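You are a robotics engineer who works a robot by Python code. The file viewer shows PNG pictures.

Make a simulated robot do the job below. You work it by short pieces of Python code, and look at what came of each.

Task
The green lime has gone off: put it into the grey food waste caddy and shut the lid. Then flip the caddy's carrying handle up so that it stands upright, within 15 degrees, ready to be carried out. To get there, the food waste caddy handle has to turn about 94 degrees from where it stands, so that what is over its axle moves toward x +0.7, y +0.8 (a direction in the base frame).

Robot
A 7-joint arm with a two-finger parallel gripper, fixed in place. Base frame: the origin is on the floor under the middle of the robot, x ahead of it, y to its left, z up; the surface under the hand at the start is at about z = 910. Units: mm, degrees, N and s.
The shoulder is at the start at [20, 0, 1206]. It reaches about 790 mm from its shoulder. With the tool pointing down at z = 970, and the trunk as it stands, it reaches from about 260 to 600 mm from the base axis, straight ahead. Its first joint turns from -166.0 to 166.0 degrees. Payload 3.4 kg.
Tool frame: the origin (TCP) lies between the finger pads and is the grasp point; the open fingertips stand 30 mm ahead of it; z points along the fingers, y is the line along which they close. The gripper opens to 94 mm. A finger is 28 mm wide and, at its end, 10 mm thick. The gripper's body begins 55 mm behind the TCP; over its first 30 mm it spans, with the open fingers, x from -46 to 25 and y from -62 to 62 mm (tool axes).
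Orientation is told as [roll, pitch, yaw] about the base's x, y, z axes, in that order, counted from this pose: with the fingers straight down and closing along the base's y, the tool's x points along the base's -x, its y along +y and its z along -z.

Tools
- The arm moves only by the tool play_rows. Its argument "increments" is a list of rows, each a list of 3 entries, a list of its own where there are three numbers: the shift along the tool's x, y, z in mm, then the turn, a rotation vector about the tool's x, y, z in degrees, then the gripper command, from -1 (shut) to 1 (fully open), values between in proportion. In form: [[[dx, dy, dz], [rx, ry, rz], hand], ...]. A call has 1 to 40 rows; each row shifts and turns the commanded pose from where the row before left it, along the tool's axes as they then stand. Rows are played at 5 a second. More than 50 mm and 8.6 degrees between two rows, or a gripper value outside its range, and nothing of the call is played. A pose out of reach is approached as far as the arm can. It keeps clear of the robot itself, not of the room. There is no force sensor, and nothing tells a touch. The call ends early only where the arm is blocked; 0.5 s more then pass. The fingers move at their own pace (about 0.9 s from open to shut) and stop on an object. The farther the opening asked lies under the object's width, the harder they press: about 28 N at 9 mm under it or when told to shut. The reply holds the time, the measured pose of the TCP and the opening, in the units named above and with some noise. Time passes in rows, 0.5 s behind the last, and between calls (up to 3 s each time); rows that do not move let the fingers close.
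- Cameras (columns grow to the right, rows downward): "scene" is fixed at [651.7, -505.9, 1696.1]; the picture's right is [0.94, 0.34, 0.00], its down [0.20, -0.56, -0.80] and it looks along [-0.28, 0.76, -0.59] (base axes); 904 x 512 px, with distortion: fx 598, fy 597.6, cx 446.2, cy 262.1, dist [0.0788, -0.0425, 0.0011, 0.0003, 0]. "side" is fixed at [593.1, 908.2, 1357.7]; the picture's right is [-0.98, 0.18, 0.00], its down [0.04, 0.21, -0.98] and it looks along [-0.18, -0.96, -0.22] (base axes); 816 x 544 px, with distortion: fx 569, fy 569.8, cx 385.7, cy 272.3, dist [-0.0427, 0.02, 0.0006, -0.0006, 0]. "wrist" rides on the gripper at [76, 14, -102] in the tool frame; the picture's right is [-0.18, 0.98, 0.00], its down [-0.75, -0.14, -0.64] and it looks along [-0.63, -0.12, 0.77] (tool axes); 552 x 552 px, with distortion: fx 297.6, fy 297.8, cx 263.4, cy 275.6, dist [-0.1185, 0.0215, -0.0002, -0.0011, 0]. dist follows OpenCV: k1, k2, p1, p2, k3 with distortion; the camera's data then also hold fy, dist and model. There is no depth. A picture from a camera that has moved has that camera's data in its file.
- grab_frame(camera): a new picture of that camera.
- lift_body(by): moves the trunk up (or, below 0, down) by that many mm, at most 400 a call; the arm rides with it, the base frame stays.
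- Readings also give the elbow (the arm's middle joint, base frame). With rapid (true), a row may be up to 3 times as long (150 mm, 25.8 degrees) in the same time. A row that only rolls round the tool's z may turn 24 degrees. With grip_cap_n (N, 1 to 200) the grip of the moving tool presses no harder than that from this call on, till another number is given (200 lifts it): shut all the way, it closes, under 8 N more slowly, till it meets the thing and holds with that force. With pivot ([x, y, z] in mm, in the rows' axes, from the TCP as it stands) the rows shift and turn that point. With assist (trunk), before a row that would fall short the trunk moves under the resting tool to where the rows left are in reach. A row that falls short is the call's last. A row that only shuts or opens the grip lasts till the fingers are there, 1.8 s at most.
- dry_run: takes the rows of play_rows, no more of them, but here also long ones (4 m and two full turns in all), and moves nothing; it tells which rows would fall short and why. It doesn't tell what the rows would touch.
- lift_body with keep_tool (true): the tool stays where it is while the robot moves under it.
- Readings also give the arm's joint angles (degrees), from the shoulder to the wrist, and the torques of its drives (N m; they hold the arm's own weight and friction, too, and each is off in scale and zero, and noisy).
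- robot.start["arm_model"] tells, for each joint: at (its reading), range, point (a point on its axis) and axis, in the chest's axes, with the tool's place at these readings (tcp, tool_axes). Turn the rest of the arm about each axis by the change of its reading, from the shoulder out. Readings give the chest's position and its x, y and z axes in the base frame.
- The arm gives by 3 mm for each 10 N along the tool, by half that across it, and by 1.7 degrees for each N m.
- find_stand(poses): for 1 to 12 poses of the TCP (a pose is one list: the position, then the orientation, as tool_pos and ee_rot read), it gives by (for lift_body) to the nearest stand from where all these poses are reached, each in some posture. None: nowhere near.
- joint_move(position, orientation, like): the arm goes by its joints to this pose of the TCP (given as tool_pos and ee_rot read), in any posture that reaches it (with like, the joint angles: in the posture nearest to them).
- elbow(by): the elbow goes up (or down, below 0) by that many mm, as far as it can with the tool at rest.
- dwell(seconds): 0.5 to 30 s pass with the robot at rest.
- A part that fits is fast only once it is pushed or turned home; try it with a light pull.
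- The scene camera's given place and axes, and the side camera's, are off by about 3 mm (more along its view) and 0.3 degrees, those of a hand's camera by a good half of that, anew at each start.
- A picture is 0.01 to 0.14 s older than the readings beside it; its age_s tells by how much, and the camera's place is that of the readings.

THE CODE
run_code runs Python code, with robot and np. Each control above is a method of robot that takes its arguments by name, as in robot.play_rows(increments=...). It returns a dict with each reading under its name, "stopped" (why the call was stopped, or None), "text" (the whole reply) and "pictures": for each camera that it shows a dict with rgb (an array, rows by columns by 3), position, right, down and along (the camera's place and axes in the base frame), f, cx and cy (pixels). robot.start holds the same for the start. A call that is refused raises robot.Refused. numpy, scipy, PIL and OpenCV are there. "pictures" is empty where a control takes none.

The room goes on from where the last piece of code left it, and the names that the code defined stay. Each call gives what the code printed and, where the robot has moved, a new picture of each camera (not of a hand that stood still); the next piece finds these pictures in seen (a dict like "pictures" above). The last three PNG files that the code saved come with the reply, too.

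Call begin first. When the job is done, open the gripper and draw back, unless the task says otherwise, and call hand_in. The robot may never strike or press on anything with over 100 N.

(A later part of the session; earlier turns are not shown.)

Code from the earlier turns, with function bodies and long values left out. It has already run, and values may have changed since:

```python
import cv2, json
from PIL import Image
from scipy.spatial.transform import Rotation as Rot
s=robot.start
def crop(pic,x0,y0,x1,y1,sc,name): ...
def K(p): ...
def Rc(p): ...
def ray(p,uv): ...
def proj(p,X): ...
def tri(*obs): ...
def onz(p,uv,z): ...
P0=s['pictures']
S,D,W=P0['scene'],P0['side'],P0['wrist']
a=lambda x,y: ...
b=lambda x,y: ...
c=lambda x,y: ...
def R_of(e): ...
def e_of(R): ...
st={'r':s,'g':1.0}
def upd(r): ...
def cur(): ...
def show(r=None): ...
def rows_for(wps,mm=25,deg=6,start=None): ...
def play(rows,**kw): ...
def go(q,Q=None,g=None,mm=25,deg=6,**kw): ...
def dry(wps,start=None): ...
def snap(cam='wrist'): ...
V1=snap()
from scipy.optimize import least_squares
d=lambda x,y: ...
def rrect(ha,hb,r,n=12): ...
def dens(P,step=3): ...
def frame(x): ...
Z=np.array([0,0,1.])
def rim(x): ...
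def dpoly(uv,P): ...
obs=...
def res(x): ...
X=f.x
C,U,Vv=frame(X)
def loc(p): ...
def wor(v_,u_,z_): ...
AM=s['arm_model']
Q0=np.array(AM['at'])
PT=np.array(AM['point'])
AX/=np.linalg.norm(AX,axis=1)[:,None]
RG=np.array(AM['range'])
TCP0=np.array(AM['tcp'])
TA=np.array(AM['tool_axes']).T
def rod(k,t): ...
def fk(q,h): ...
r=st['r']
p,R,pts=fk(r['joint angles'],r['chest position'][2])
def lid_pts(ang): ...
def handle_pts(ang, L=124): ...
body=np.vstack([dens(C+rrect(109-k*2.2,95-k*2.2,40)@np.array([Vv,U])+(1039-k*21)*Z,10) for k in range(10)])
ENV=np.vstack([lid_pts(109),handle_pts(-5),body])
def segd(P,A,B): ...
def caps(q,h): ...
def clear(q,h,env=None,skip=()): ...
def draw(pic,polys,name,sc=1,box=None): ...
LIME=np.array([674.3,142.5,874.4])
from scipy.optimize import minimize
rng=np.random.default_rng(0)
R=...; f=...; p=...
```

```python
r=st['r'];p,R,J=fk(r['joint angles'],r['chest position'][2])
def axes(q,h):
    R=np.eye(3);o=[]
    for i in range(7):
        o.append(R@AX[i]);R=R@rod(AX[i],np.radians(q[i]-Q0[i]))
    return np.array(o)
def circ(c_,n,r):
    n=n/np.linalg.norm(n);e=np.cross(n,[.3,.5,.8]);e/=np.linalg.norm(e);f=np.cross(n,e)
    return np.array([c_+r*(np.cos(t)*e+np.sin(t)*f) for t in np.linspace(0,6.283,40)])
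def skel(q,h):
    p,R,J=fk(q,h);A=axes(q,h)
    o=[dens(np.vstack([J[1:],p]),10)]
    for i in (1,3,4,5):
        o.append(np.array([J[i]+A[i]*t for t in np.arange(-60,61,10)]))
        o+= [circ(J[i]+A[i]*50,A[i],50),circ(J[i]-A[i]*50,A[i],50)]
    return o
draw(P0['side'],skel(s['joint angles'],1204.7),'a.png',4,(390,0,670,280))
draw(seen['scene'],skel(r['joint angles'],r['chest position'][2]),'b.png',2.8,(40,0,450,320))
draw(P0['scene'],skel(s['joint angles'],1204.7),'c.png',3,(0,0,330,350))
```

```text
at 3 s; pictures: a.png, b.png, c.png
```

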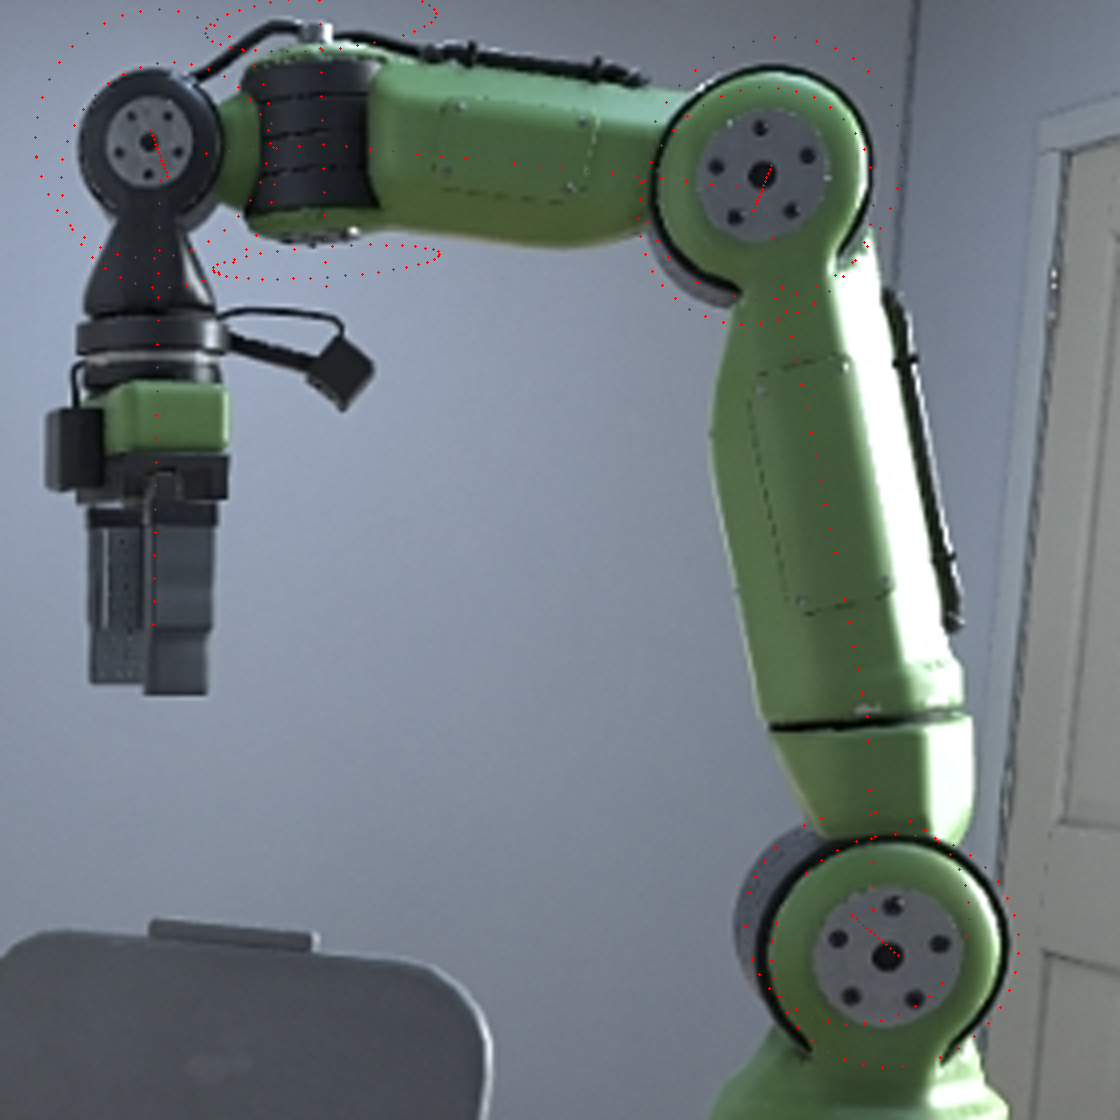

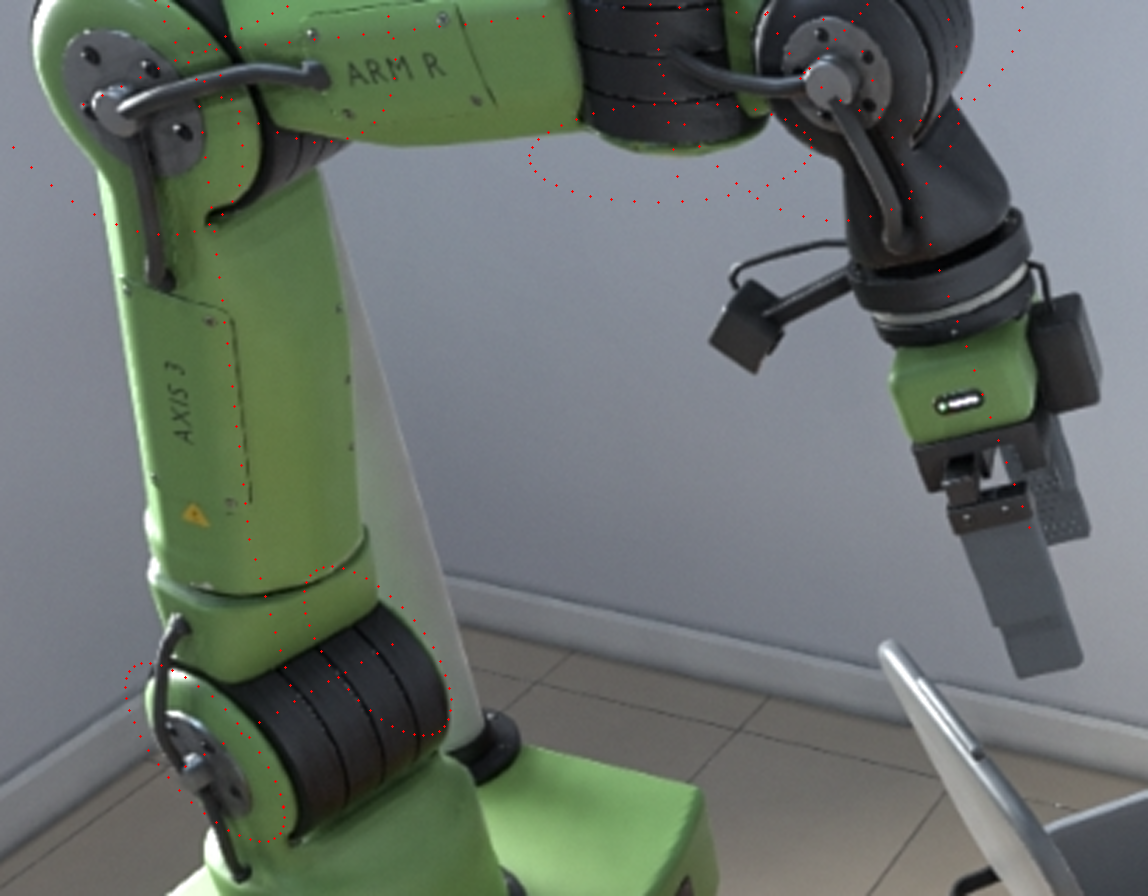

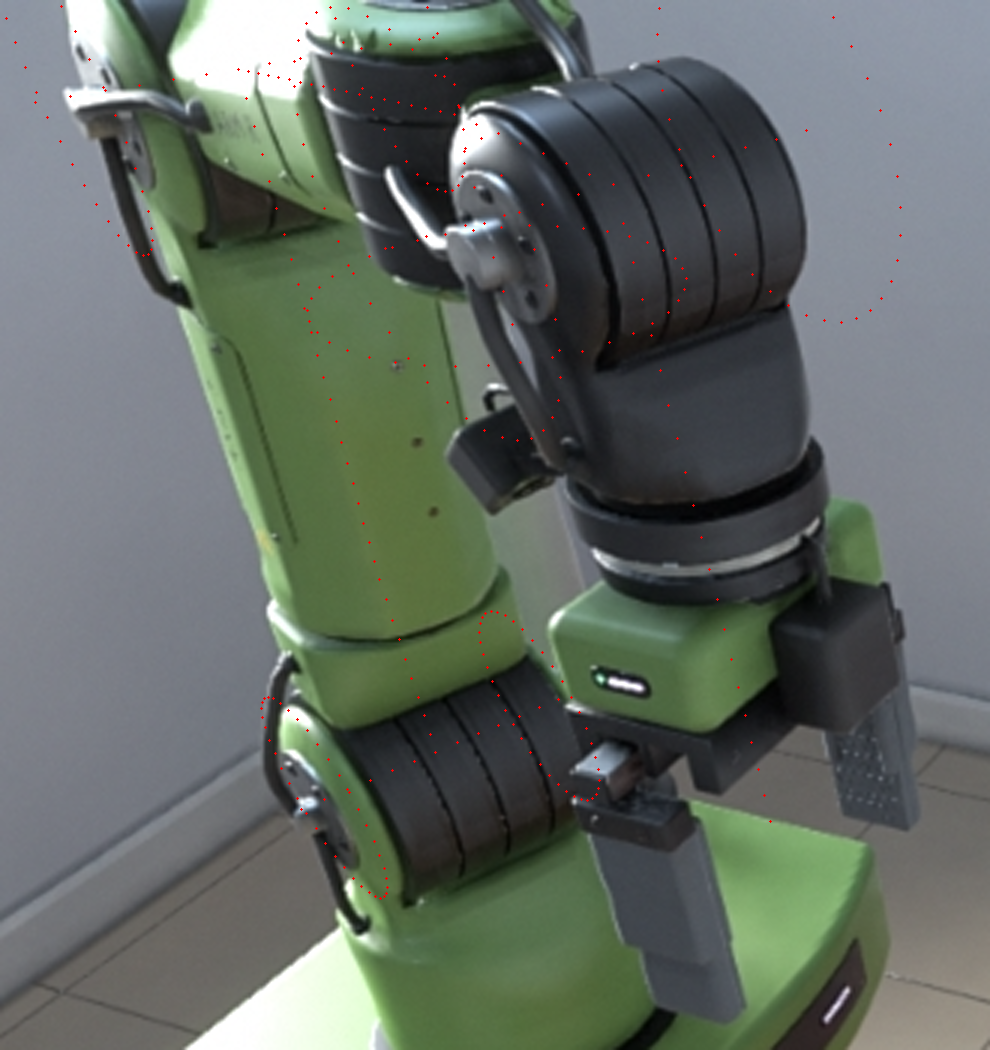

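```python
def caps(q,h,gap=94):
    p,R,J=fk(q,h);A=axes(q,h);T=lambda *x:p+R@np.array(x,float);g=gap/2
    return [('upper',J[1],J[3],52),('elbow',J[3]-A[3]*22,J[3]+A[3]*22,50),('fore',J[3],J[4],42),('j5',J[4]-A[4]*22,J[4]+A[4]*22,38),('j6',J[5]-A[5]*22,J[5]+A[5]*22,38),('wrist',J[5],T(0,0,-125),38),
      ('body',T(0,-40,-80),T(0,40,-80),34),('box',T(-30,0,-70),T(-30,0,-90),26),('cam',T(84,14,-110),T(50,10,-125),22),
      ('f1',T(0,g+6,-50),T(0,g+4,16),15),('f2',T(0,-g-6,-50),T(0,-g-4,16),15)]
def clearv(q,h,env=None,gap=94):
    env=ENV if env is None else env;o=[]
    for n,A,B,r in caps(q,h,gap):
        d1=segd(env,A,B).min()-r
        P=A+np.linspace(0,1,5)[:,None]*(B-A)
        d2=np.sqrt(np.maximum(304-P[:,0],0)**2+np.maximum(P[:,1]-5,0)**2+np.maximum(P[:,2]-910,0)**2).min()-r
        d3=np.sqrt(np.maximum(343-P[:,0],0)**2+np.maximum(P[:,2]-850,0)**2).min()-r if n not in('f1','f2') else 99
        o.append((n,d1,min(d2,d3)))
    return o
def clear(q,h,env=None,gap=94): return {n:(round(a_),round(b_)) for n,a_,b_ in clearv(q,h,env,gap)}
sols={}
for tilt in (40,45,50,55,60):
  def cons(x):
    p,R,J=fk(x[:7],x[7]*5)
    return np.r_[(p+14*R[:,2]-LIME-[0,0,2])/10,R[2,1]*20,(-R[2,2]-np.cos(np.radians(tilt)))*50]
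  def ineq(x):
    return np.array([(v-x[8])/10 for n,a_,b_ in clearv(x[:7],x[7]*5)[:9] for v in (a_,b_+10)])
  for k in range(3):
    x0=np.r_[rng.uniform(0,30),rng.uniform(50,80),rng.uniform(-20,70),rng.uniform(20,50),rng.uniform(-30,30),30,150,210,0]
    f=minimize(lambda x:-x[8],x0,method='SLSQP',bounds=[(lo+4,hi-4) for lo,hi in RG]+[(880/5,1265/5),(-100,100)],constraints=[{'type':'eq','fun':cons},{'type':'ineq','fun':ineq}],options={'maxiter':100})
    x=f.x;p,R,J=fk(x[:7],x[7]*5);sols[tilt,k]=x
    print(tilt,f.success,x[:7].round(),round(x[7]*5),round(x[8]),e_of(R).round(),J[3].round(),J[5].round())
  print(clear(x[:7],x[7]*5))
print('lime axes');crop(V1,245,145,295,195,14,'a.png');crop(S,572,427,622,477,14,'b.png');crop(D,208,460,258,510,14,'c.png')
```

```text
40 True [  2.  84.   1.  16. -43.  44. 168.] 1048 20 [   0.   40. -130.] [ 343.   -8. 1050.] [ 584.   34. 1044.]
40 True [  2.  84.   1.  16. -43.  44. 168.] 1047 20 [   0.   40. -130.] [ 343.   -8. 1050.] [ 584.   34. 1044.]
40 True [  2.  84.   1.  16. -43.  44. 168.] 1048 20 [   0.   40. -130.] [ 343.   -8. 1050.] [ 584.   34. 1044.]
{'upper': (58, 88), 'elbow': (45, 89), 'fore': (20, 98), 'j5': (49, 82), 'j6': (43, 94), 'wrist': (56, 62), 'body': (36, 42), 'box': (86, 45), 'cam': (91, 118), 'f1': (152, 59), 'f2': (47, 99)}
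45 False [  3.  84.   1.  24. -45.  34. 162.] 1067 31 [   0.   45. -127.] [ 342.  -18. 1068.] [ 581.   19. 1031.]
45 False [  4.  82.   6.  27. -41.  37. 156.] 1060 31 [  -0.   45. -126.] [ 342.  -19. 1071.] [ 583.   17. 1031.]
45 False [  4.  82.   4.  26. -42.  36. 158.] 1061 31 [  -0.   45. -126.] [ 342.  -19. 1070.] [ 582.   18. 1031.]
{'upper': (68, 108), 'elbow': (53, 109), 'fore': (31, 93), 'j5': (52, 76), 'j6': (49, 77), 'wrist': (64, 49), 'body': (41, 35), 'box': (93, 38), 'cam': (94, 107), 'f1': (154, 56), 'f2': (49, 99)}
50 True [-28.  74.   6.   6.  59.  41. 166.] 898 -35 [  0.  50. 159.] [299. 155. 953.] [ 517.  202. 1017.]
50 False [  5.  79.   1.  37. -44.  24. 156.] 1058 38 [  -0.   50. -127.] [ 341.  -25. 1088.] [ 573.    9. 1017.]
50 False [  5.  79.   2.  37. -43.  25. 155.] 1061 38 [  -0.   50. -127.] [ 341.  -25. 1089.] [ 573.    9. 1017.]
{'upper': (67, 126), 'elbow': (52, 128), 'fore': (38, 86), 'j5': (50, 71), 'j6': (46, 62), 'wrist': (64, 39), 'body': (42, 28), 'box': (93, 31), 'cam': (90, 97), 'f1': (154, 52), 'f2': (49, 99)}
55 False [  5.  98.   3.  25. -41.  14. 151.] 1180 33 [   0.   55. -131.] [ 333.  -24. 1102.] [ 556.    8. 1002.]
55 False [  6.  85.   7.  45. -36.  11. 144.] 1130 33 [   0.   55. -132.] [ 342.  -30. 1125.] [ 555.    9. 1002.]
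55 False [  6.  76.   7.  52. -36.  12. 145.] 1076 33 [   0.   55. -132.] [ 339.  -31. 1120.] [ 555.    9. 1002.]
{'upper': (63, 152), 'elbow': (47, 157), 'fore': (37, 80), 'j5': (33, 67), 'j6': (33, 44), 'wrist': (51, 32), 'body': (36, 23), 'box': (86, 24), 'cam': (82, 88), 'f1': (150, 48), 'f2': (46, 99)}
60 True [ 14. 108.  90.  28.  25.  28.  61.] 1183 26 [   0.   60. -128.] [ 325.  -40. 1086.] [557.  -7. 986.]
60 True [ 15.  68.  27.  62. -25.  15. 135.] 994 26 [   0.   60. -132.] [ 323.  -63. 1087.] [548.   1. 986.]
60 True [ 17.  88.  42.  51. -16.  21. 113.] 1106 26 [   0.   60. -128.] [ 334.  -75. 1095.] [557.  -7. 986.]
{'upper': (105, 133), 'elbow': (88, 120), 'fore': (37, 58), 'j5': (26, 51), 'j6': (54, 20), 'wrist': (65, 16), 'body': (42, 17), 'box': (93, 16), 'cam': (88, 75), 'f1': (154, 46), 'f2': (49, 99)}
lime axes
at 3 s; pictures: a.png, b.png, c.png
```

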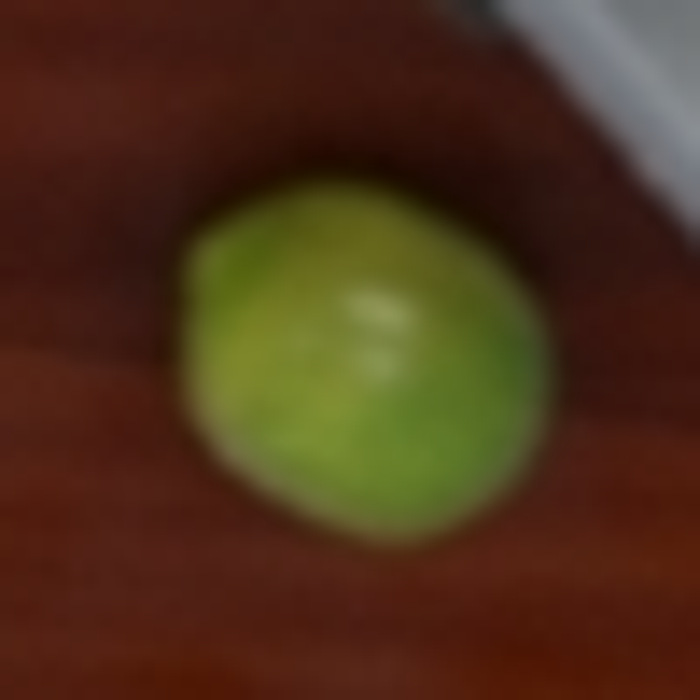

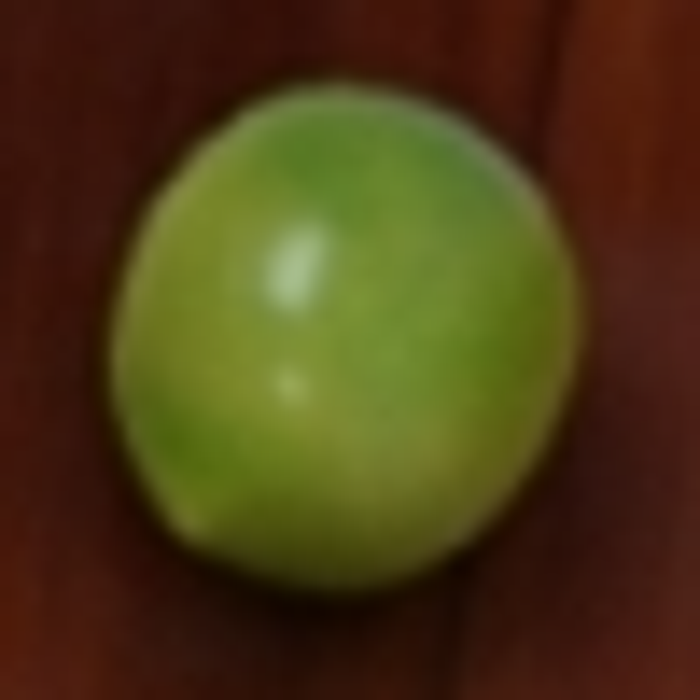

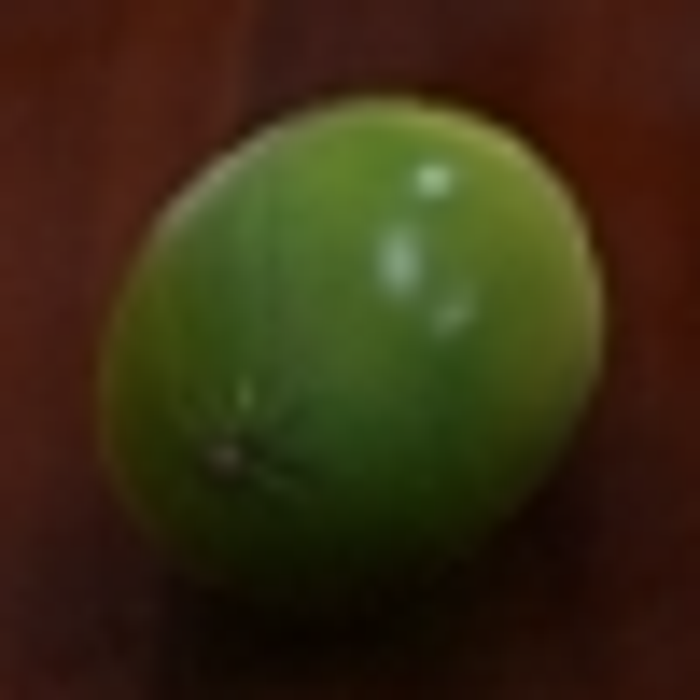

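```python
e_=lambda x0,y0,x,y:(x0+(x+.5)/14-.5,y0+(y+.5)/14-.5)
print('nub',tri((S,e_(572,427,190,535)),(V1,e_(245,145,195,255))))
print('centre',tri((S,e_(572,427,346,337)),(V1,e_(245,145,368,361)),(D,e_(208,460,352,355))))
def ik(p,R,h,q0,j3=None):
    q0=np.array(q0,float)
    def res(q):
        a_,B,_=fk(q,h)
        o=np.r_[a_-p,Rot.from_matrix(B@R.T).as_rotvec()*300,(q-q0)*0.01]
        return o if j3 is None else np.r_[o,(q[2]-j3)*1.]
    f=least_squares(res,np.clip(q0,RG[:,0]+.1,RG[:,1]-.1),bounds=(RG[:,0],RG[:,1]));return f.x,np.abs(f.fun[:6]).max()
RG_=R_of([0,50,-127]);G=LIME+[0,0,2]-14*RG_[:,2];print('G',G)
q=np.array([5,79,2,37,-43,25,155.])
for dp in ([0,0,0],[-10,-15,20],[-15,-30,50],[-10,-60,100],[-5,-120,160],[0,-200,200]):
    q,e=ik(G+dp,RG_,1060,q,2);print((G+dp).round(),q.round(),round(e,1),clear(q,1060))
```

```text
nub (array([660.2, 114.1, 870.7]), [1.4, 1.4])
centre (array([674.2, 143.2, 874.7]), [2.5, 0.7, 2.6])
G [667.84576124 133.93493588 885.39902654]
[668. 134. 885.] [  5.  79.   2.  36. -43.  25. 155.] 0.0 {'upper': (68, 124), 'elbow': (53, 126), 'fore': (38, 86), 'j5': (51, 70), 'j6': (46, 62), 'wrist': (64, 39), 'body': (42, 28), 'box': (93, 31), 'cam': (90, 97), 'f1': (154, 52), 'f2': (49, 99)}
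[658. 119. 905.] [  7.  73.   2.  46. -43.  23. 152.] 0.0 {'upper': (67, 150), 'elbow': (52, 161), 'fore': (43, 109), 'j5': (62, 94), 'j6': (55, 81), 'wrist': (65, 47), 'body': (42, 28), 'box': (93, 27), 'cam': (88, 106), 'f1': (153, 43), 'f2': (49, 99)}
[653. 104. 935.] [  8.  69.   2.  49. -45.  24. 152.] 0.0 {'upper': (70, 169), 'elbow': (55, 185), 'fore': (49, 137), 'j5': (78, 122), 'j6': (64, 111), 'wrist': (69, 70), 'body': (36, 47), 'box': (88, 36), 'cam': (99, 128), 'f1': (151, 51), 'f2': (51, 99)}
[658.  74. 985.] [ 12.  70.   2.  34. -54.  34. 164.] 0.0 {'upper': (88, 163), 'elbow': (71, 176), 'fore': (70, 173), 'j5': (108, 156), 'j6': (85, 164), 'wrist': (104, 118), 'body': (57, 93), 'box': (103, 72), 'cam': (139, 172), 'f1': (164, 66), 'f2': (59, 99)}
[ 663.   14. 1045.] [ 20.  69.  13.  26. -55.  47. 164.] 11.2 {'upper': (116, 171), 'elbow': (98, 181), 'fore': (104, 193), 'j5': (141, 194), 'j6': (110, 220), 'wrist': (130, 174), 'body': (100, 148), 'box': (142, 127), 'cam': (165, 228), 'f1': (193, 99), 'f2': (92, 99)}
[ 668.  -66. 1085.] [ 28.  69.  34.  23. -36.  66. 144.] 20.3 {'upper': (144, 177), 'elbow': (126, 178), 'fore': (139, 198), 'j5': (167, 218), 'j6': (162, 251), 'wrist': (171, 209), 'body': (135, 183), 'box': (185, 163), 'cam': (195, 264), 'f1': (245, 99), 'f2': (142, 99)}
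at 3 s; pictures: none, as the robot has not moved
```

```python
def cl(env=None):
    r=st['r'];o=clear(r['joint angles'],r['chest position'][2],env,r['finger_gap']);print('chest',r['chest position'][2],o)
wps=[([420,-130,1345],R_of([0,0,-30]),1),([450,-170,1320],R_of([0,10,-150]),1),([560,-150,1270],R_of([0,50,-150]),1)]
dry(wps)
```

```text
every row is in reach
at 3 s; pictures: scene, wrist, side
```

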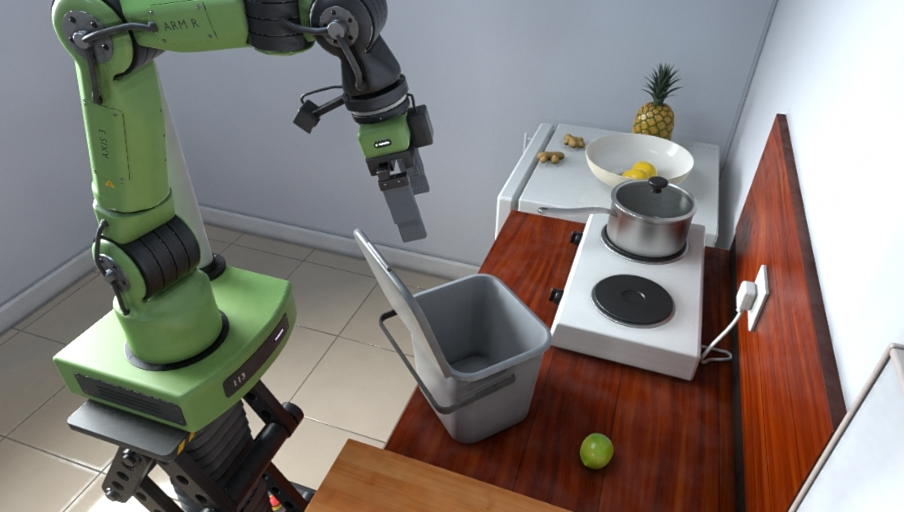

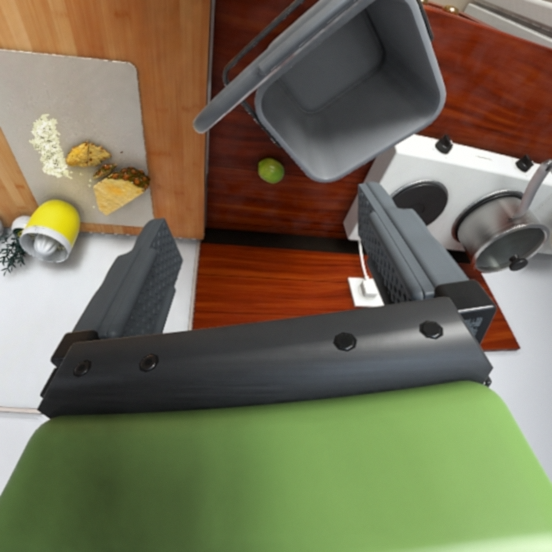

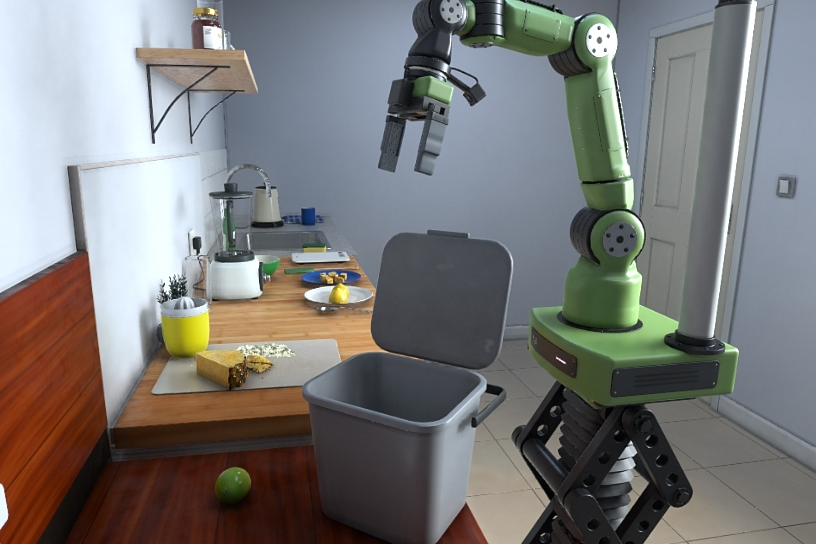

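```python
play(rows_for(wps,30,7));show();cl()
```

```text
{'stopped': None, 'time_s': 11.1, 'tool_pos': [560.2, -149.2, 1268.4], 'ee_rot': [0.1, 49.9, -150.0], 'finger_gap': 94.0, 'joint angles': [55.7, 67.6, 115.8, 59.1, 73.5, 22.2, 79.9], 'joint torques': [-0.07, -14.73, 5.15, -0.64, -1.49, -0.06, 0.02], 'elbow': [212.8, -224.5, 1343.2], 'trunk travel left (down, up)': [-325.0, 61.0]}
chest 1205.6 {'upper': (234, 355), 'elbow': (276, 373), 'fore': (285, 401), 'j5': (287, 497), 'j6': (267, 437), 'wrist': (228, 402), 'body': (177, 377), 'box': (205, 356), 'cam': (269, 456), 'f1': (252, 99), 'f2': (157, 99)}
at 11 s; pictures: scene, wrist, side
```

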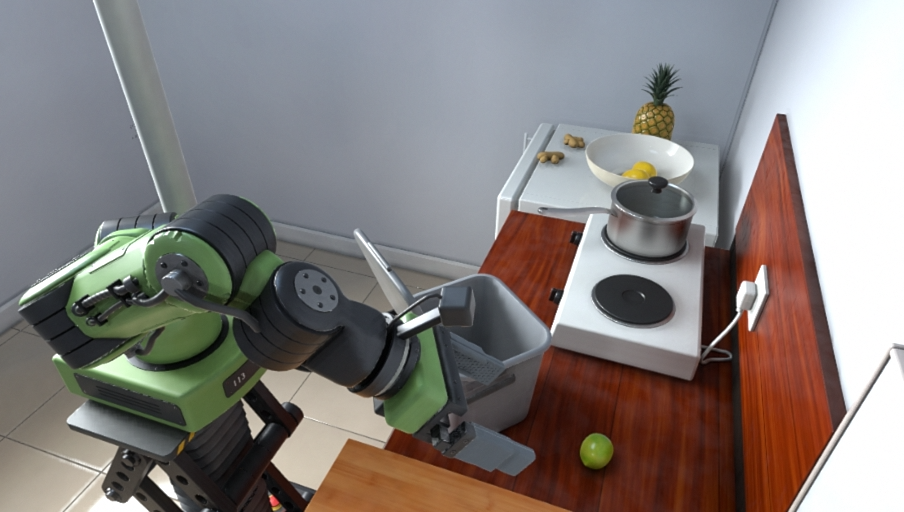

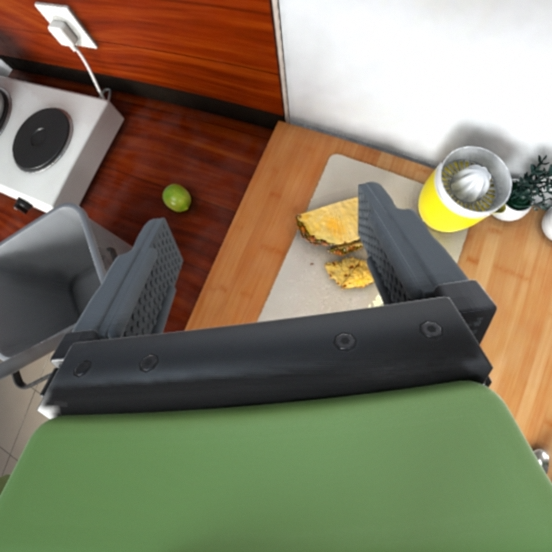

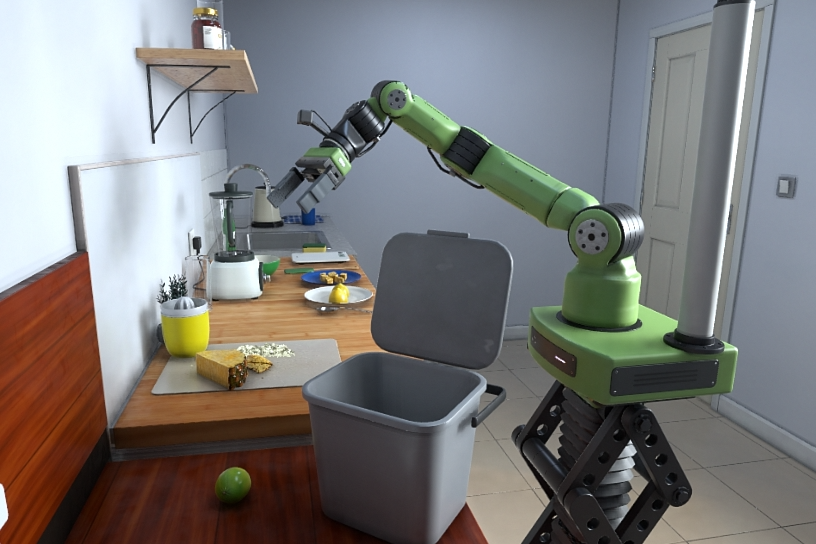

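```python
V2=seen['wrist']
print(tri((S,e_(572,427,346,337)),(V1,e_(245,145,368,361)),(D,e_(208,460,352,355)),(V2,(176.7,197.8))))
for h in (1020,1060,1100):
  q=np.array([5,79,2,37,-43,25,155.])
  for j3 in (-20,0,20,40,60,80,100,120):
    q,e=ik(G,RG_,h,q,j3);o=clear(q,h);print(h,q.round(),round(e,1),{k:o[k] for k in ('upper','elbow','fore','j5','j6')})
```

```text
(array([673.8, 144.4, 875.7]), [3.2, 0.7, 2.8, 2.9])
1020 [  1.  76. -16.  32. -56.  17. 172.] 3.8 {'upper': (70, 100), 'elbow': (58, 101), 'fore': (35, 92), 'j5': (62, 75), 'j6': (39, 66)}
1020 [  5.  85.  -0.  13. -54.  36. 172.] 2.2 {'upper': (64, 52), 'elbow': (48, 54), 'fore': (26, 62), 'j5': (66, 53), 'j6': (47, 67)}
1020 [  5.  91.  16.   2. -46.  51. 163.] 4.5 {'upper': (57, 20), 'elbow': (41, 16), 'fore': (15, 30), 'j5': (58, 37), 'j6': (51, 65)}
1020 [  3.  91.  29.   2. -31.  59. 146.] 11.8 {'upper': (45, 21), 'elbow': (30, 13), 'fore': (1, 31), 'j5': (47, 36), 'j6': (63, 60)}
1020 [-2. 85. 66.  2. 42. 54. 74.] 6.7 {'upper': (18, 77), 'elbow': (18, 57), 'fore': (-15, 87), 'j5': (16, 108), 'j6': (68, 56)}
1020 [-1. 84. 80.  2. 53. 44. 60.] 0.2 {'upper': (26, 88), 'elbow': (20, 69), 'fore': (-18, 99), 'j5': (25, 121), 'j6': (55, 55)}
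1020 [  9.  86. 100.  21.  58.  24.  56.] 0.8 {'upper': (63, 89), 'elbow': (54, 70), 'fore': (15, 99), 'j5': (35, 121), 'j6': (53, 55)}
1020 [  9.  88. 118.  18.  65.   9.  44.] 5.2 {'upper': (64, 87), 'elbow': (51, 70), 'fore': (27, 97), 'j5': (46, 109), 'j6': (43, 56)}
1060 [  2.  82. -17.  28. -56.  15. 172.] 3.0 {'upper': (66, 113), 'elbow': (55, 109), 'fore': (37, 95), 'j5': (64, 79), 'j6': (40, 66)}
1060 [  4.  80.  -0.  35. -45.  24. 157.] 0.0 {'upper': (68, 122), 'elbow': (53, 124), 'fore': (38, 86), 'j5': (53, 70), 'j6': (46, 63)}
1060 [  9.  77.  20.  45. -27.  29. 137.] 0.0 {'upper': (74, 135), 'elbow': (58, 134), 'fore': (37, 86), 'j5': (35, 72), 'j6': (50, 58)}
1060 [ 14.  78.  40.  49.  -6.  31. 119.] 0.0 {'upper': (86, 135), 'elbow': (71, 127), 'fore': (34, 91), 'j5': (25, 81), 'j6': (56, 54)}
1060 [16. 82. 60. 48. 15. 31. 99.] 0.0 {'upper': (96, 126), 'elbow': (84, 109), 'fore': (29, 100), 'j5': (26, 95), 'j6': (63, 53)}
1060 [16. 87. 80. 41. 36. 27. 79.] 0.0 {'upper': (96, 109), 'elbow': (88, 90), 'fore': (26, 111), 'j5': (26, 111), 'j6': (62, 53)}
1060 [  9.  90. 100.  21.  54.  23.  55.] 0.0 {'upper': (67, 104), 'elbow': (60, 85), 'fore': (16, 114), 'j5': (38, 120), 'j6': (53, 55)}
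1060 [  8.  92. 119.  17.  62.   9.  41.] 4.3 {'upper': (68, 103), 'elbow': (56, 86), 'fore': (25, 113), 'j5': (49, 110), 'j6': (44, 57)}
1100 [  2.  88. -17.  23. -55.  14. 172.] 3.8 {'upper': (67, 118), 'elbow': (56, 113), 'fore': (37, 97), 'j5': (64, 81), 'j6': (39, 67)}
1100 [  5.  95.  -0.  10. -49.  32. 166.] 0.0 {'upper': (71, 79), 'elbow': (56, 81), 'fore': (28, 77), 'j5': (57, 59), 'j6': (44, 65)}
1100 [  4.  99.  18.   2. -40.  46. 153.] 3.5 {'upper': (58, 55), 'elbow': (44, 51), 'fore': (12, 62), 'j5': (45, 45), 'j6': (51, 61)}
1100 [  2.  99.  33.   2. -22.  54. 133.] 10.8 {'upper': (44, 59), 'elbow': (34, 49), 'fore': (-5, 62), 'j5': (31, 48), 'j6': (64, 55)}
1100 [-1. 95. 66.  2. 30. 52. 78.] 8.1 {'upper': (32, 103), 'elbow': (20, 83), 'fore': (-18, 105), 'j5': (18, 104), 'j6': (71, 54)}
1100 [-1. 93. 81.  2. 44. 43. 60.] 1.2 {'upper': (26, 118), 'elbow': (18, 98), 'fore': (-19, 118), 'j5': (27, 121), 'j6': (57, 55)}
1100 [  8.  94. 100.  19.  51.  23.  52.] 0.8 {'upper': (57, 120), 'elbow': (54, 101), 'fore': (11, 121), 'j5': (38, 121), 'j6': (51, 56)}
1100 [  8.  97. 119.  17.  58.   9.  38.] 5.2 {'upper': (62, 119), 'elbow': (63, 101), 'fore': (23, 117), 'j5': (48, 110), 'j6': (42, 58)}
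at 11 s; pictures: none, as the robot has not moved
```

```python
upd(robot.lift_body(by=-145));show();cl()
go([600,-70,1075],R_of([0,50,-135]),mm=20);cl()
upd(robot.elbow(by=100));show();cl()
```

```text
{'stopped': None, 'time_s': 13.6, 'tool_pos': [558.9, -148.8, 1124.0], 'ee_rot': [0.0, 50.0, -150.0], 'finger_gap': 94.0, 'joint angles': [56.2, 66.8, 114.2, 60.1, 71.8, 23.6, 81.4], 'joint torques': [0.48, -14.94, 5.39, -0.35, -1.64, -0.1, 0.06], 'elbow': [207.6, -226.3, 1201.9], 'trunk travel left (down, up)': [-180.0, 206.0]}
chest 1061.3 {'upper': (257, 241), 'elbow': (265, 236), 'fore': (225, 266), 'j5': (209, 353), 'j6': (211, 294), 'wrist': (177, 260), 'body': (134, 235), 'box': (187, 213), 'cam': (201, 314), 'f1': (244, 99), 'f2': (139, 99)}
{'stopped': None, 'time_s': 15.3, 'tool_pos': [602.4, -72.3, 1074.7], 'ee_rot': [0.0, 50.2, -135.3], 'finger_gap': 94.0, 'joint angles': [43.3, 68.6, 99.6, 50.4, 62.8, 35.4, 72.4], 'joint torques': [-0.22, -15.78, 5.17, -0.98, -1.34, 0.12, 0.01], 'elbow': [258.4, -180.0, 1183.7], 'trunk travel left (down, up)': [-180.0, 206.0]}
chest 1058.8 {'upper': (202, 212), 'elbow': (204, 205), 'fore': (160, 234), 'j5': (144, 302), 'j6': (167, 243), 'wrist': (148, 208), 'body': (109, 183), 'box': (161, 162), 'cam': (168, 263), 'f1': (220, 99), 'f2': (114, 99)}
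{'stopped': None, 'time_s': 17.2, 'tool_pos': [602.2, -71.9, 1075.2], 'ee_rot': [-0.1, 50.1, -135.2], 'finger_gap': 94.0, 'joint angles': [40.8, 51.4, 35.9, 64.1, -25.4, 44.8, 135.2], 'joint torques': [0.29, -15.51, 3.85, -5.37, -0.92, -0.72, -0.09], 'elbow': [238.7, -160.5, 1235.6], 'trunk travel left (down, up)': [-180.0, 206.0]}
chest 1058.4 {'upper': (199, 245), 'elbow': (184, 277), 'fore': (172, 260), 'j5': (167, 246), 'j6': (150, 247), 'wrist': (148, 208), 'body': (109, 183), 'box': (161, 162), 'cam': (168, 262), 'f1': (219, 99), 'f2': (114, 99)}
at 17 s; pictures: scene, wrist, side
```

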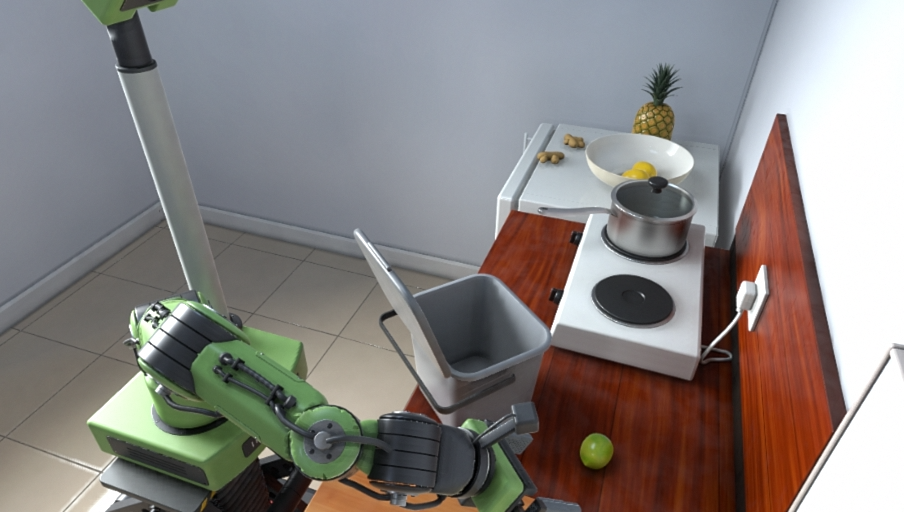

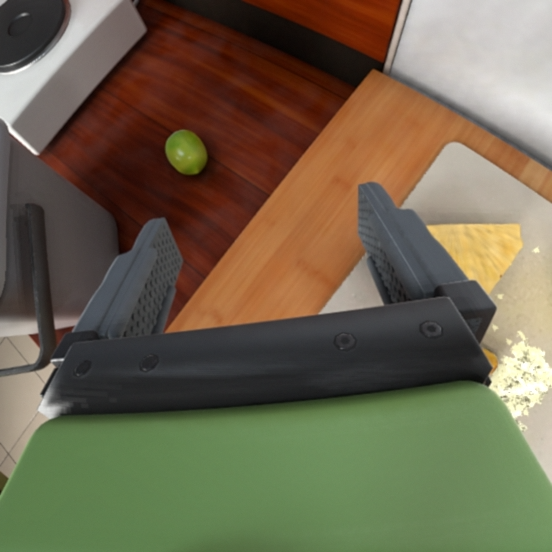

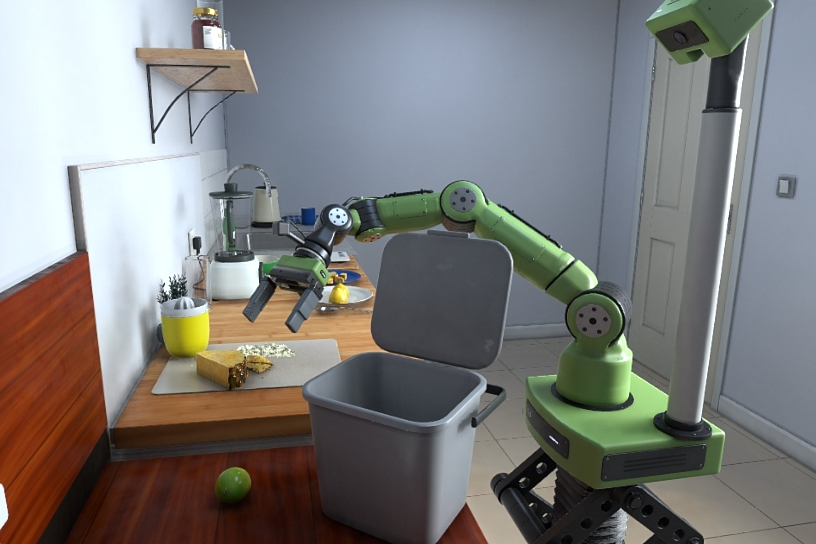

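```python
V3=seen['wrist']
go([645,50,1000],RG_,mm=15);cl()
```

```text
{'stopped': None, 'time_s': 20.3, 'tool_pos': [642.2, 50.4, 1000.2], 'ee_rot': [0.0, 50.3, -126.7], 'finger_gap': 94.0, 'joint angles': [24.7, 61.6, 34.4, 58.6, -19.5, 39.4, 129.5], 'joint torques': [-0.12, -17.66, 3.95, -4.93, -1.23, -0.64, -0.03], 'elbow': [296.1, -106.2, 1186.3], 'trunk travel left (down, up)': [-180.0, 206.0]}
chest 1058.4 {'upper': (122, 205), 'elbow': (106, 217), 'fore': (83, 194), 'j5': (87, 181), 'j6': (93, 172), 'wrist': (105, 134), 'body': (66, 109), 'box': (106, 87), 'cam': (143, 188), 'f1': (163, 70), 'f2': (60, 99)}
at 20 s; pictures: scene, wrist, side
```

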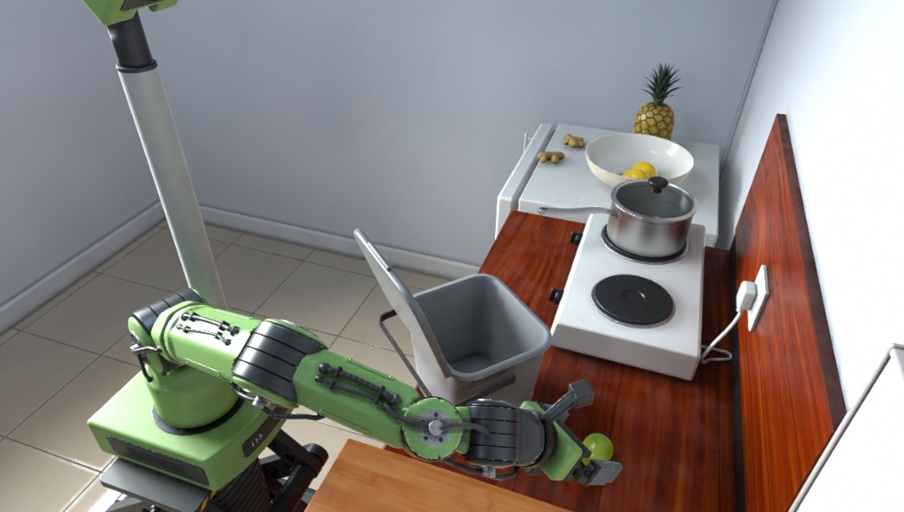

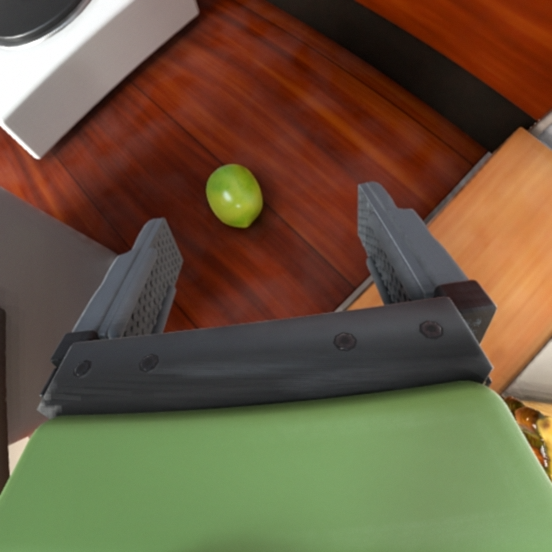

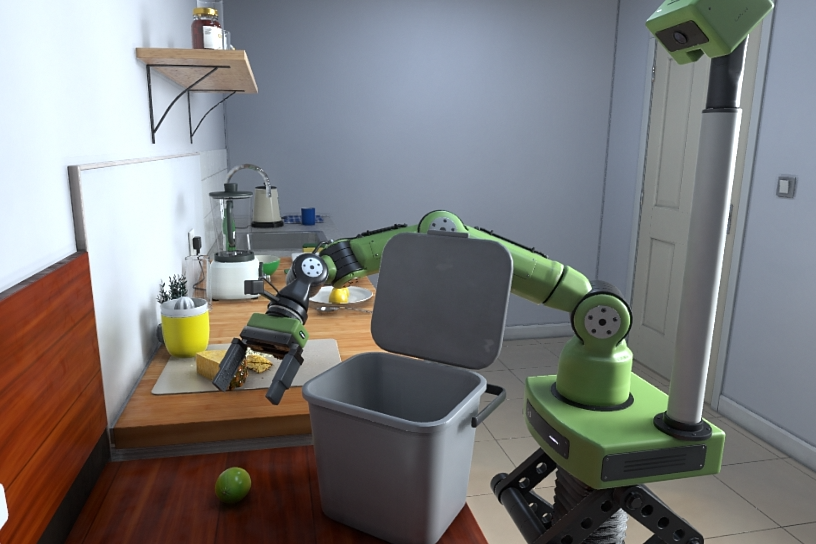

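```python
V4=seen['wrist']
def limec(p,uv,rad=45):
    im=p['rgb'].astype(int);m=((im[...,1]>im[...,0]*0.85)&(im[...,1]>im[...,2]*1.35)&(im[...,1]>25)).astype(np.uint8)
    n,l,stt,cen=cv2.connectedComponentsWithStats(m);k=l[int(uv[1]),int(uv[0])]
    mm=(l==k).astype(np.uint8);cs=cv2.findContours(mm,cv2.RETR_EXTERNAL,cv2.CHAIN_APPROX_NONE)[0];el=cv2.fitEllipse(max(cs,key=len));return el
for p,uv in ((V2,(176,197)),(V3,(186,152)),(V4,(234,195))):
    el=limec(p,uv);print(el,np.array(el[1])/p['f']*np.linalg.norm(LIME-p['position']))
L2=tri((V1,e_(245,145,368,361)),(V2,limec(V2,(176,197))[0]),(V3,limec(V3,(186,152))[0]),(V4,limec(V4,(234,195))[0]),(D,e_(208,460,352,355)));print(L2)
go([655,110,930],RG_,mm=12);cl()
```

```text
((176.12185668945312, 197.80508422851562), (24.049283981323242, 30.003868103027344), 128.5294952392578) [50.40883738 62.89002655]
((185.4833221435547, 152.05914306640625), (37.06951141357422, 46.54927062988281), 145.07798767089844) [51.76977554 65.00882262]
((233.80987548828125, 195.33880615234375), (52.193199157714844, 64.45880126953125), 153.94557189941406) [49.67723922 61.35158109]
(array([673.7, 146.2, 877.4]), [2.8, 1.8, 0.7, 0.6, 2.7])
{'stopped': None, 'time_s': 22.5, 'tool_pos': [656.1, 111.8, 930.0], 'ee_rot': [0.5, 49.9, -126.8], 'finger_gap': 94.0, 'joint angles': [16.5, 68.9, 32.5, 57.5, -15.4, 30.2, 127.1], 'joint torques': [-0.47, -18.27, 3.89, -4.93, -1.31, -0.64, 0.07], 'elbow': [322.7, -70.5, 1147.8], 'trunk travel left (down, up)': [-180.0, 206.0]}
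chest 1059.6 {'upper': (91, 173), 'elbow': (75, 178), 'fore': (46, 136), 'j5': (48, 124), 'j6': (68, 103), 'wrist': (65, 70), 'body': (34, 48), 'box': (86, 40), 'cam': (95, 128), 'f1': (149, 55), 'f2': (48, 99)}
at 22 s; pictures: scene, wrist, side
```

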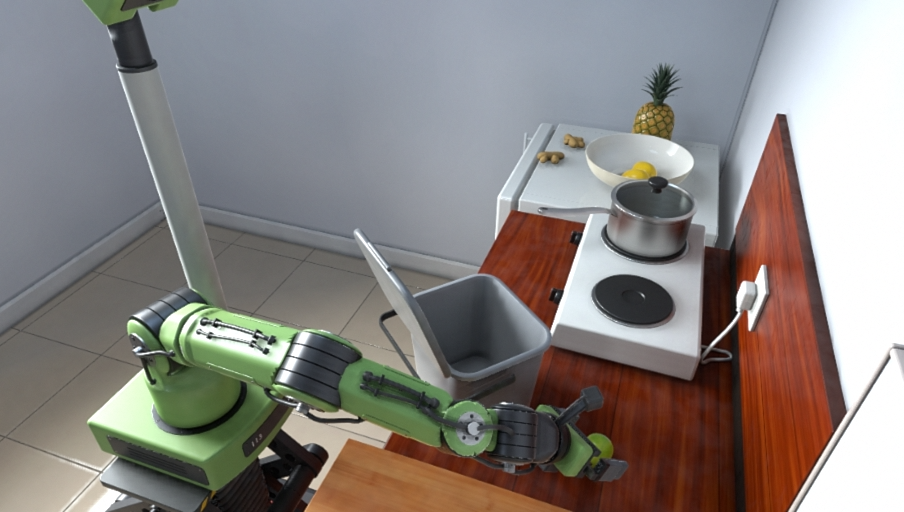

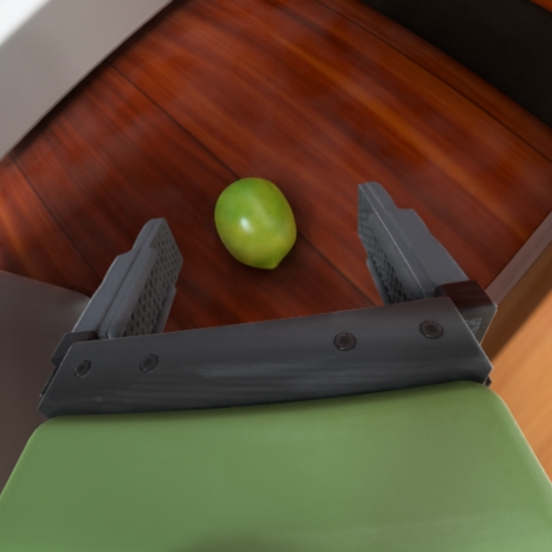

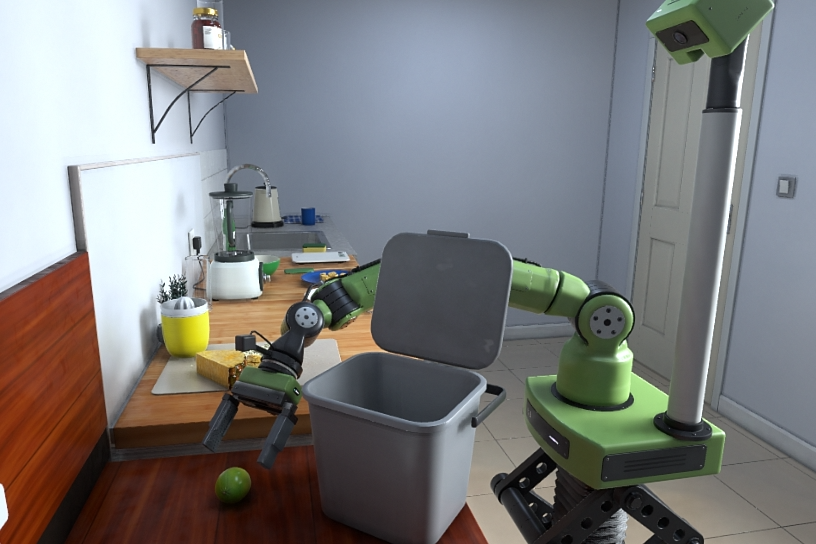

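```python
V5=seen['wrist']
L2=tri((V1,e_(245,145,368,361)),(V3,limec(V3,(186,152))[0]),(V4,limec(V4,(234,195))[0]),(V5,limec(V5,(255,222))[0]),(D,e_(208,460,352,355)));print(L2)
LIME=L2[0];RG_=R_of([0,50,-125]);G=LIME+[0,0,2]-12*RG_[:,2];print(G)
for j3 in (20,32,45):
    q,e=ik(G,RG_,1060,st['r']['joint angles'],j3);print(q.round(),round(e,1),clear(q,1060))
r=dry([(G,RG_,1)])
```

```text
(array([674.1, 146. , 877. ]), [2.7, 1.2, 1.1, 0.9, 2.2])
[668.8273795  138.46991754 886.71345132]
[  8.  79.  20.  40. -29.  33. 138.] 0.0 {'upper': (74, 126), 'elbow': (58, 122), 'fore': (34, 83), 'j5': (39, 69), 'j6': (53, 59), 'wrist': (66, 41), 'body': (42, 33), 'box': (93, 33), 'cam': (92, 100), 'f1': (153, 57), 'f2': (49, 99)}
[ 11.  79.  32.  44. -16.  34. 126.] 0.0 {'upper': (79, 130), 'elbow': (63, 123), 'fore': (34, 86), 'j5': (30, 74), 'j6': (57, 57), 'wrist': (66, 41), 'body': (42, 33), 'box': (93, 33), 'cam': (92, 100), 'f1': (153, 57), 'f2': (49, 99)}
[ 13.  80.  45.  46.  -1.  35. 113.] 0.0 {'upper': (86, 129), 'elbow': (71, 117), 'fore': (30, 92), 'j5': (25, 83), 'j6': (61, 55), 'wrist': (66, 41), 'body': (42, 33), 'box': (93, 33), 'cam': (92, 100), 'f1': (153, 57), 'f2': (49, 99)}
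every row is in reach
at 22 s; pictures: scene, wrist, side
```

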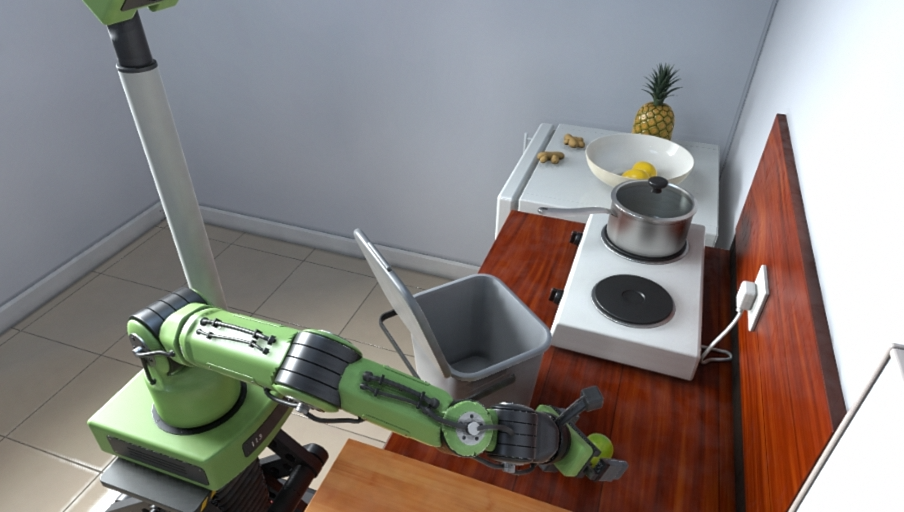

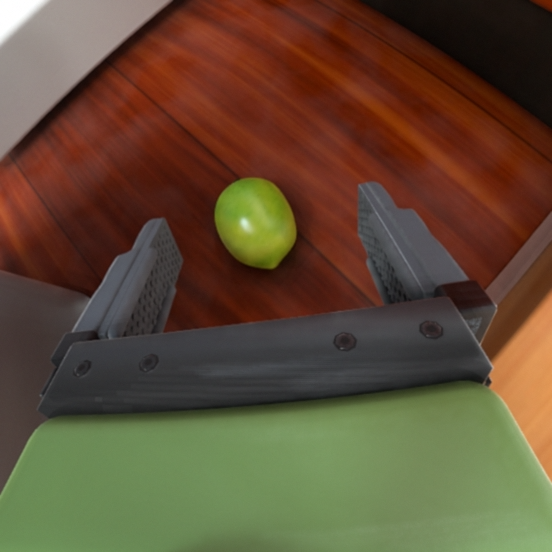

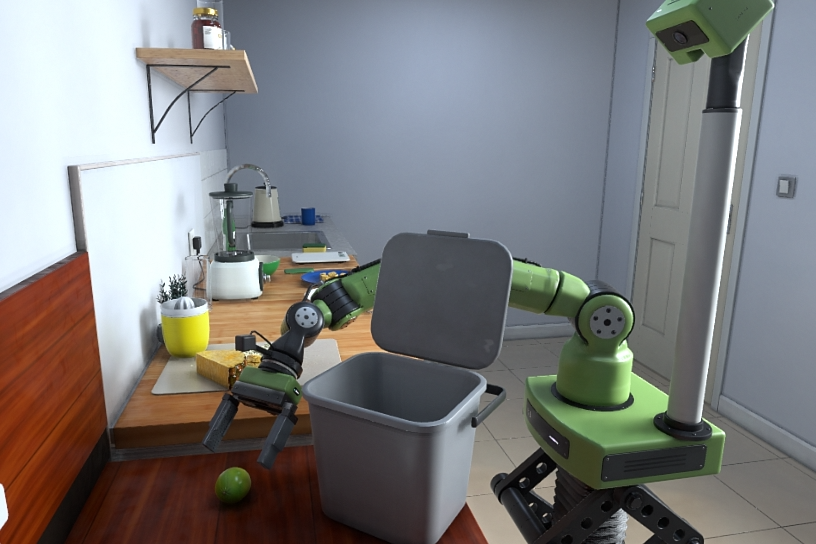

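```python
go(G+[0,0,5],RG_,mm=7);cl()
```

```text
{'stopped': None, 'time_s': 24.3, 'tool_pos': [667.8, 140.1, 892.7], 'ee_rot': [-0.5, 50.0, -125.5], 'finger_gap': 94.0, 'joint angles': [11.8, 76.8, 33.1, 47.1, -14.7, 33.4, 125.5], 'joint torques': [-0.21, -19.06, 3.37, -4.36, -1.21, -0.71, 0.01], 'elbow': [336.0, -49.6, 1107.0], 'trunk travel left (down, up)': [-180.0, 206.0]}
chest 1059.6 {'upper': (80, 139), 'elbow': (64, 134), 'fore': (33, 97), 'j5': (32, 85), 'j6': (57, 67), 'wrist': (63, 49), 'body': (38, 37), 'box': (89, 39), 'cam': (89, 108), 'f1': (150, 59), 'f2': (44, 99)}
at 24 s; pictures: scene, wrist, side
```

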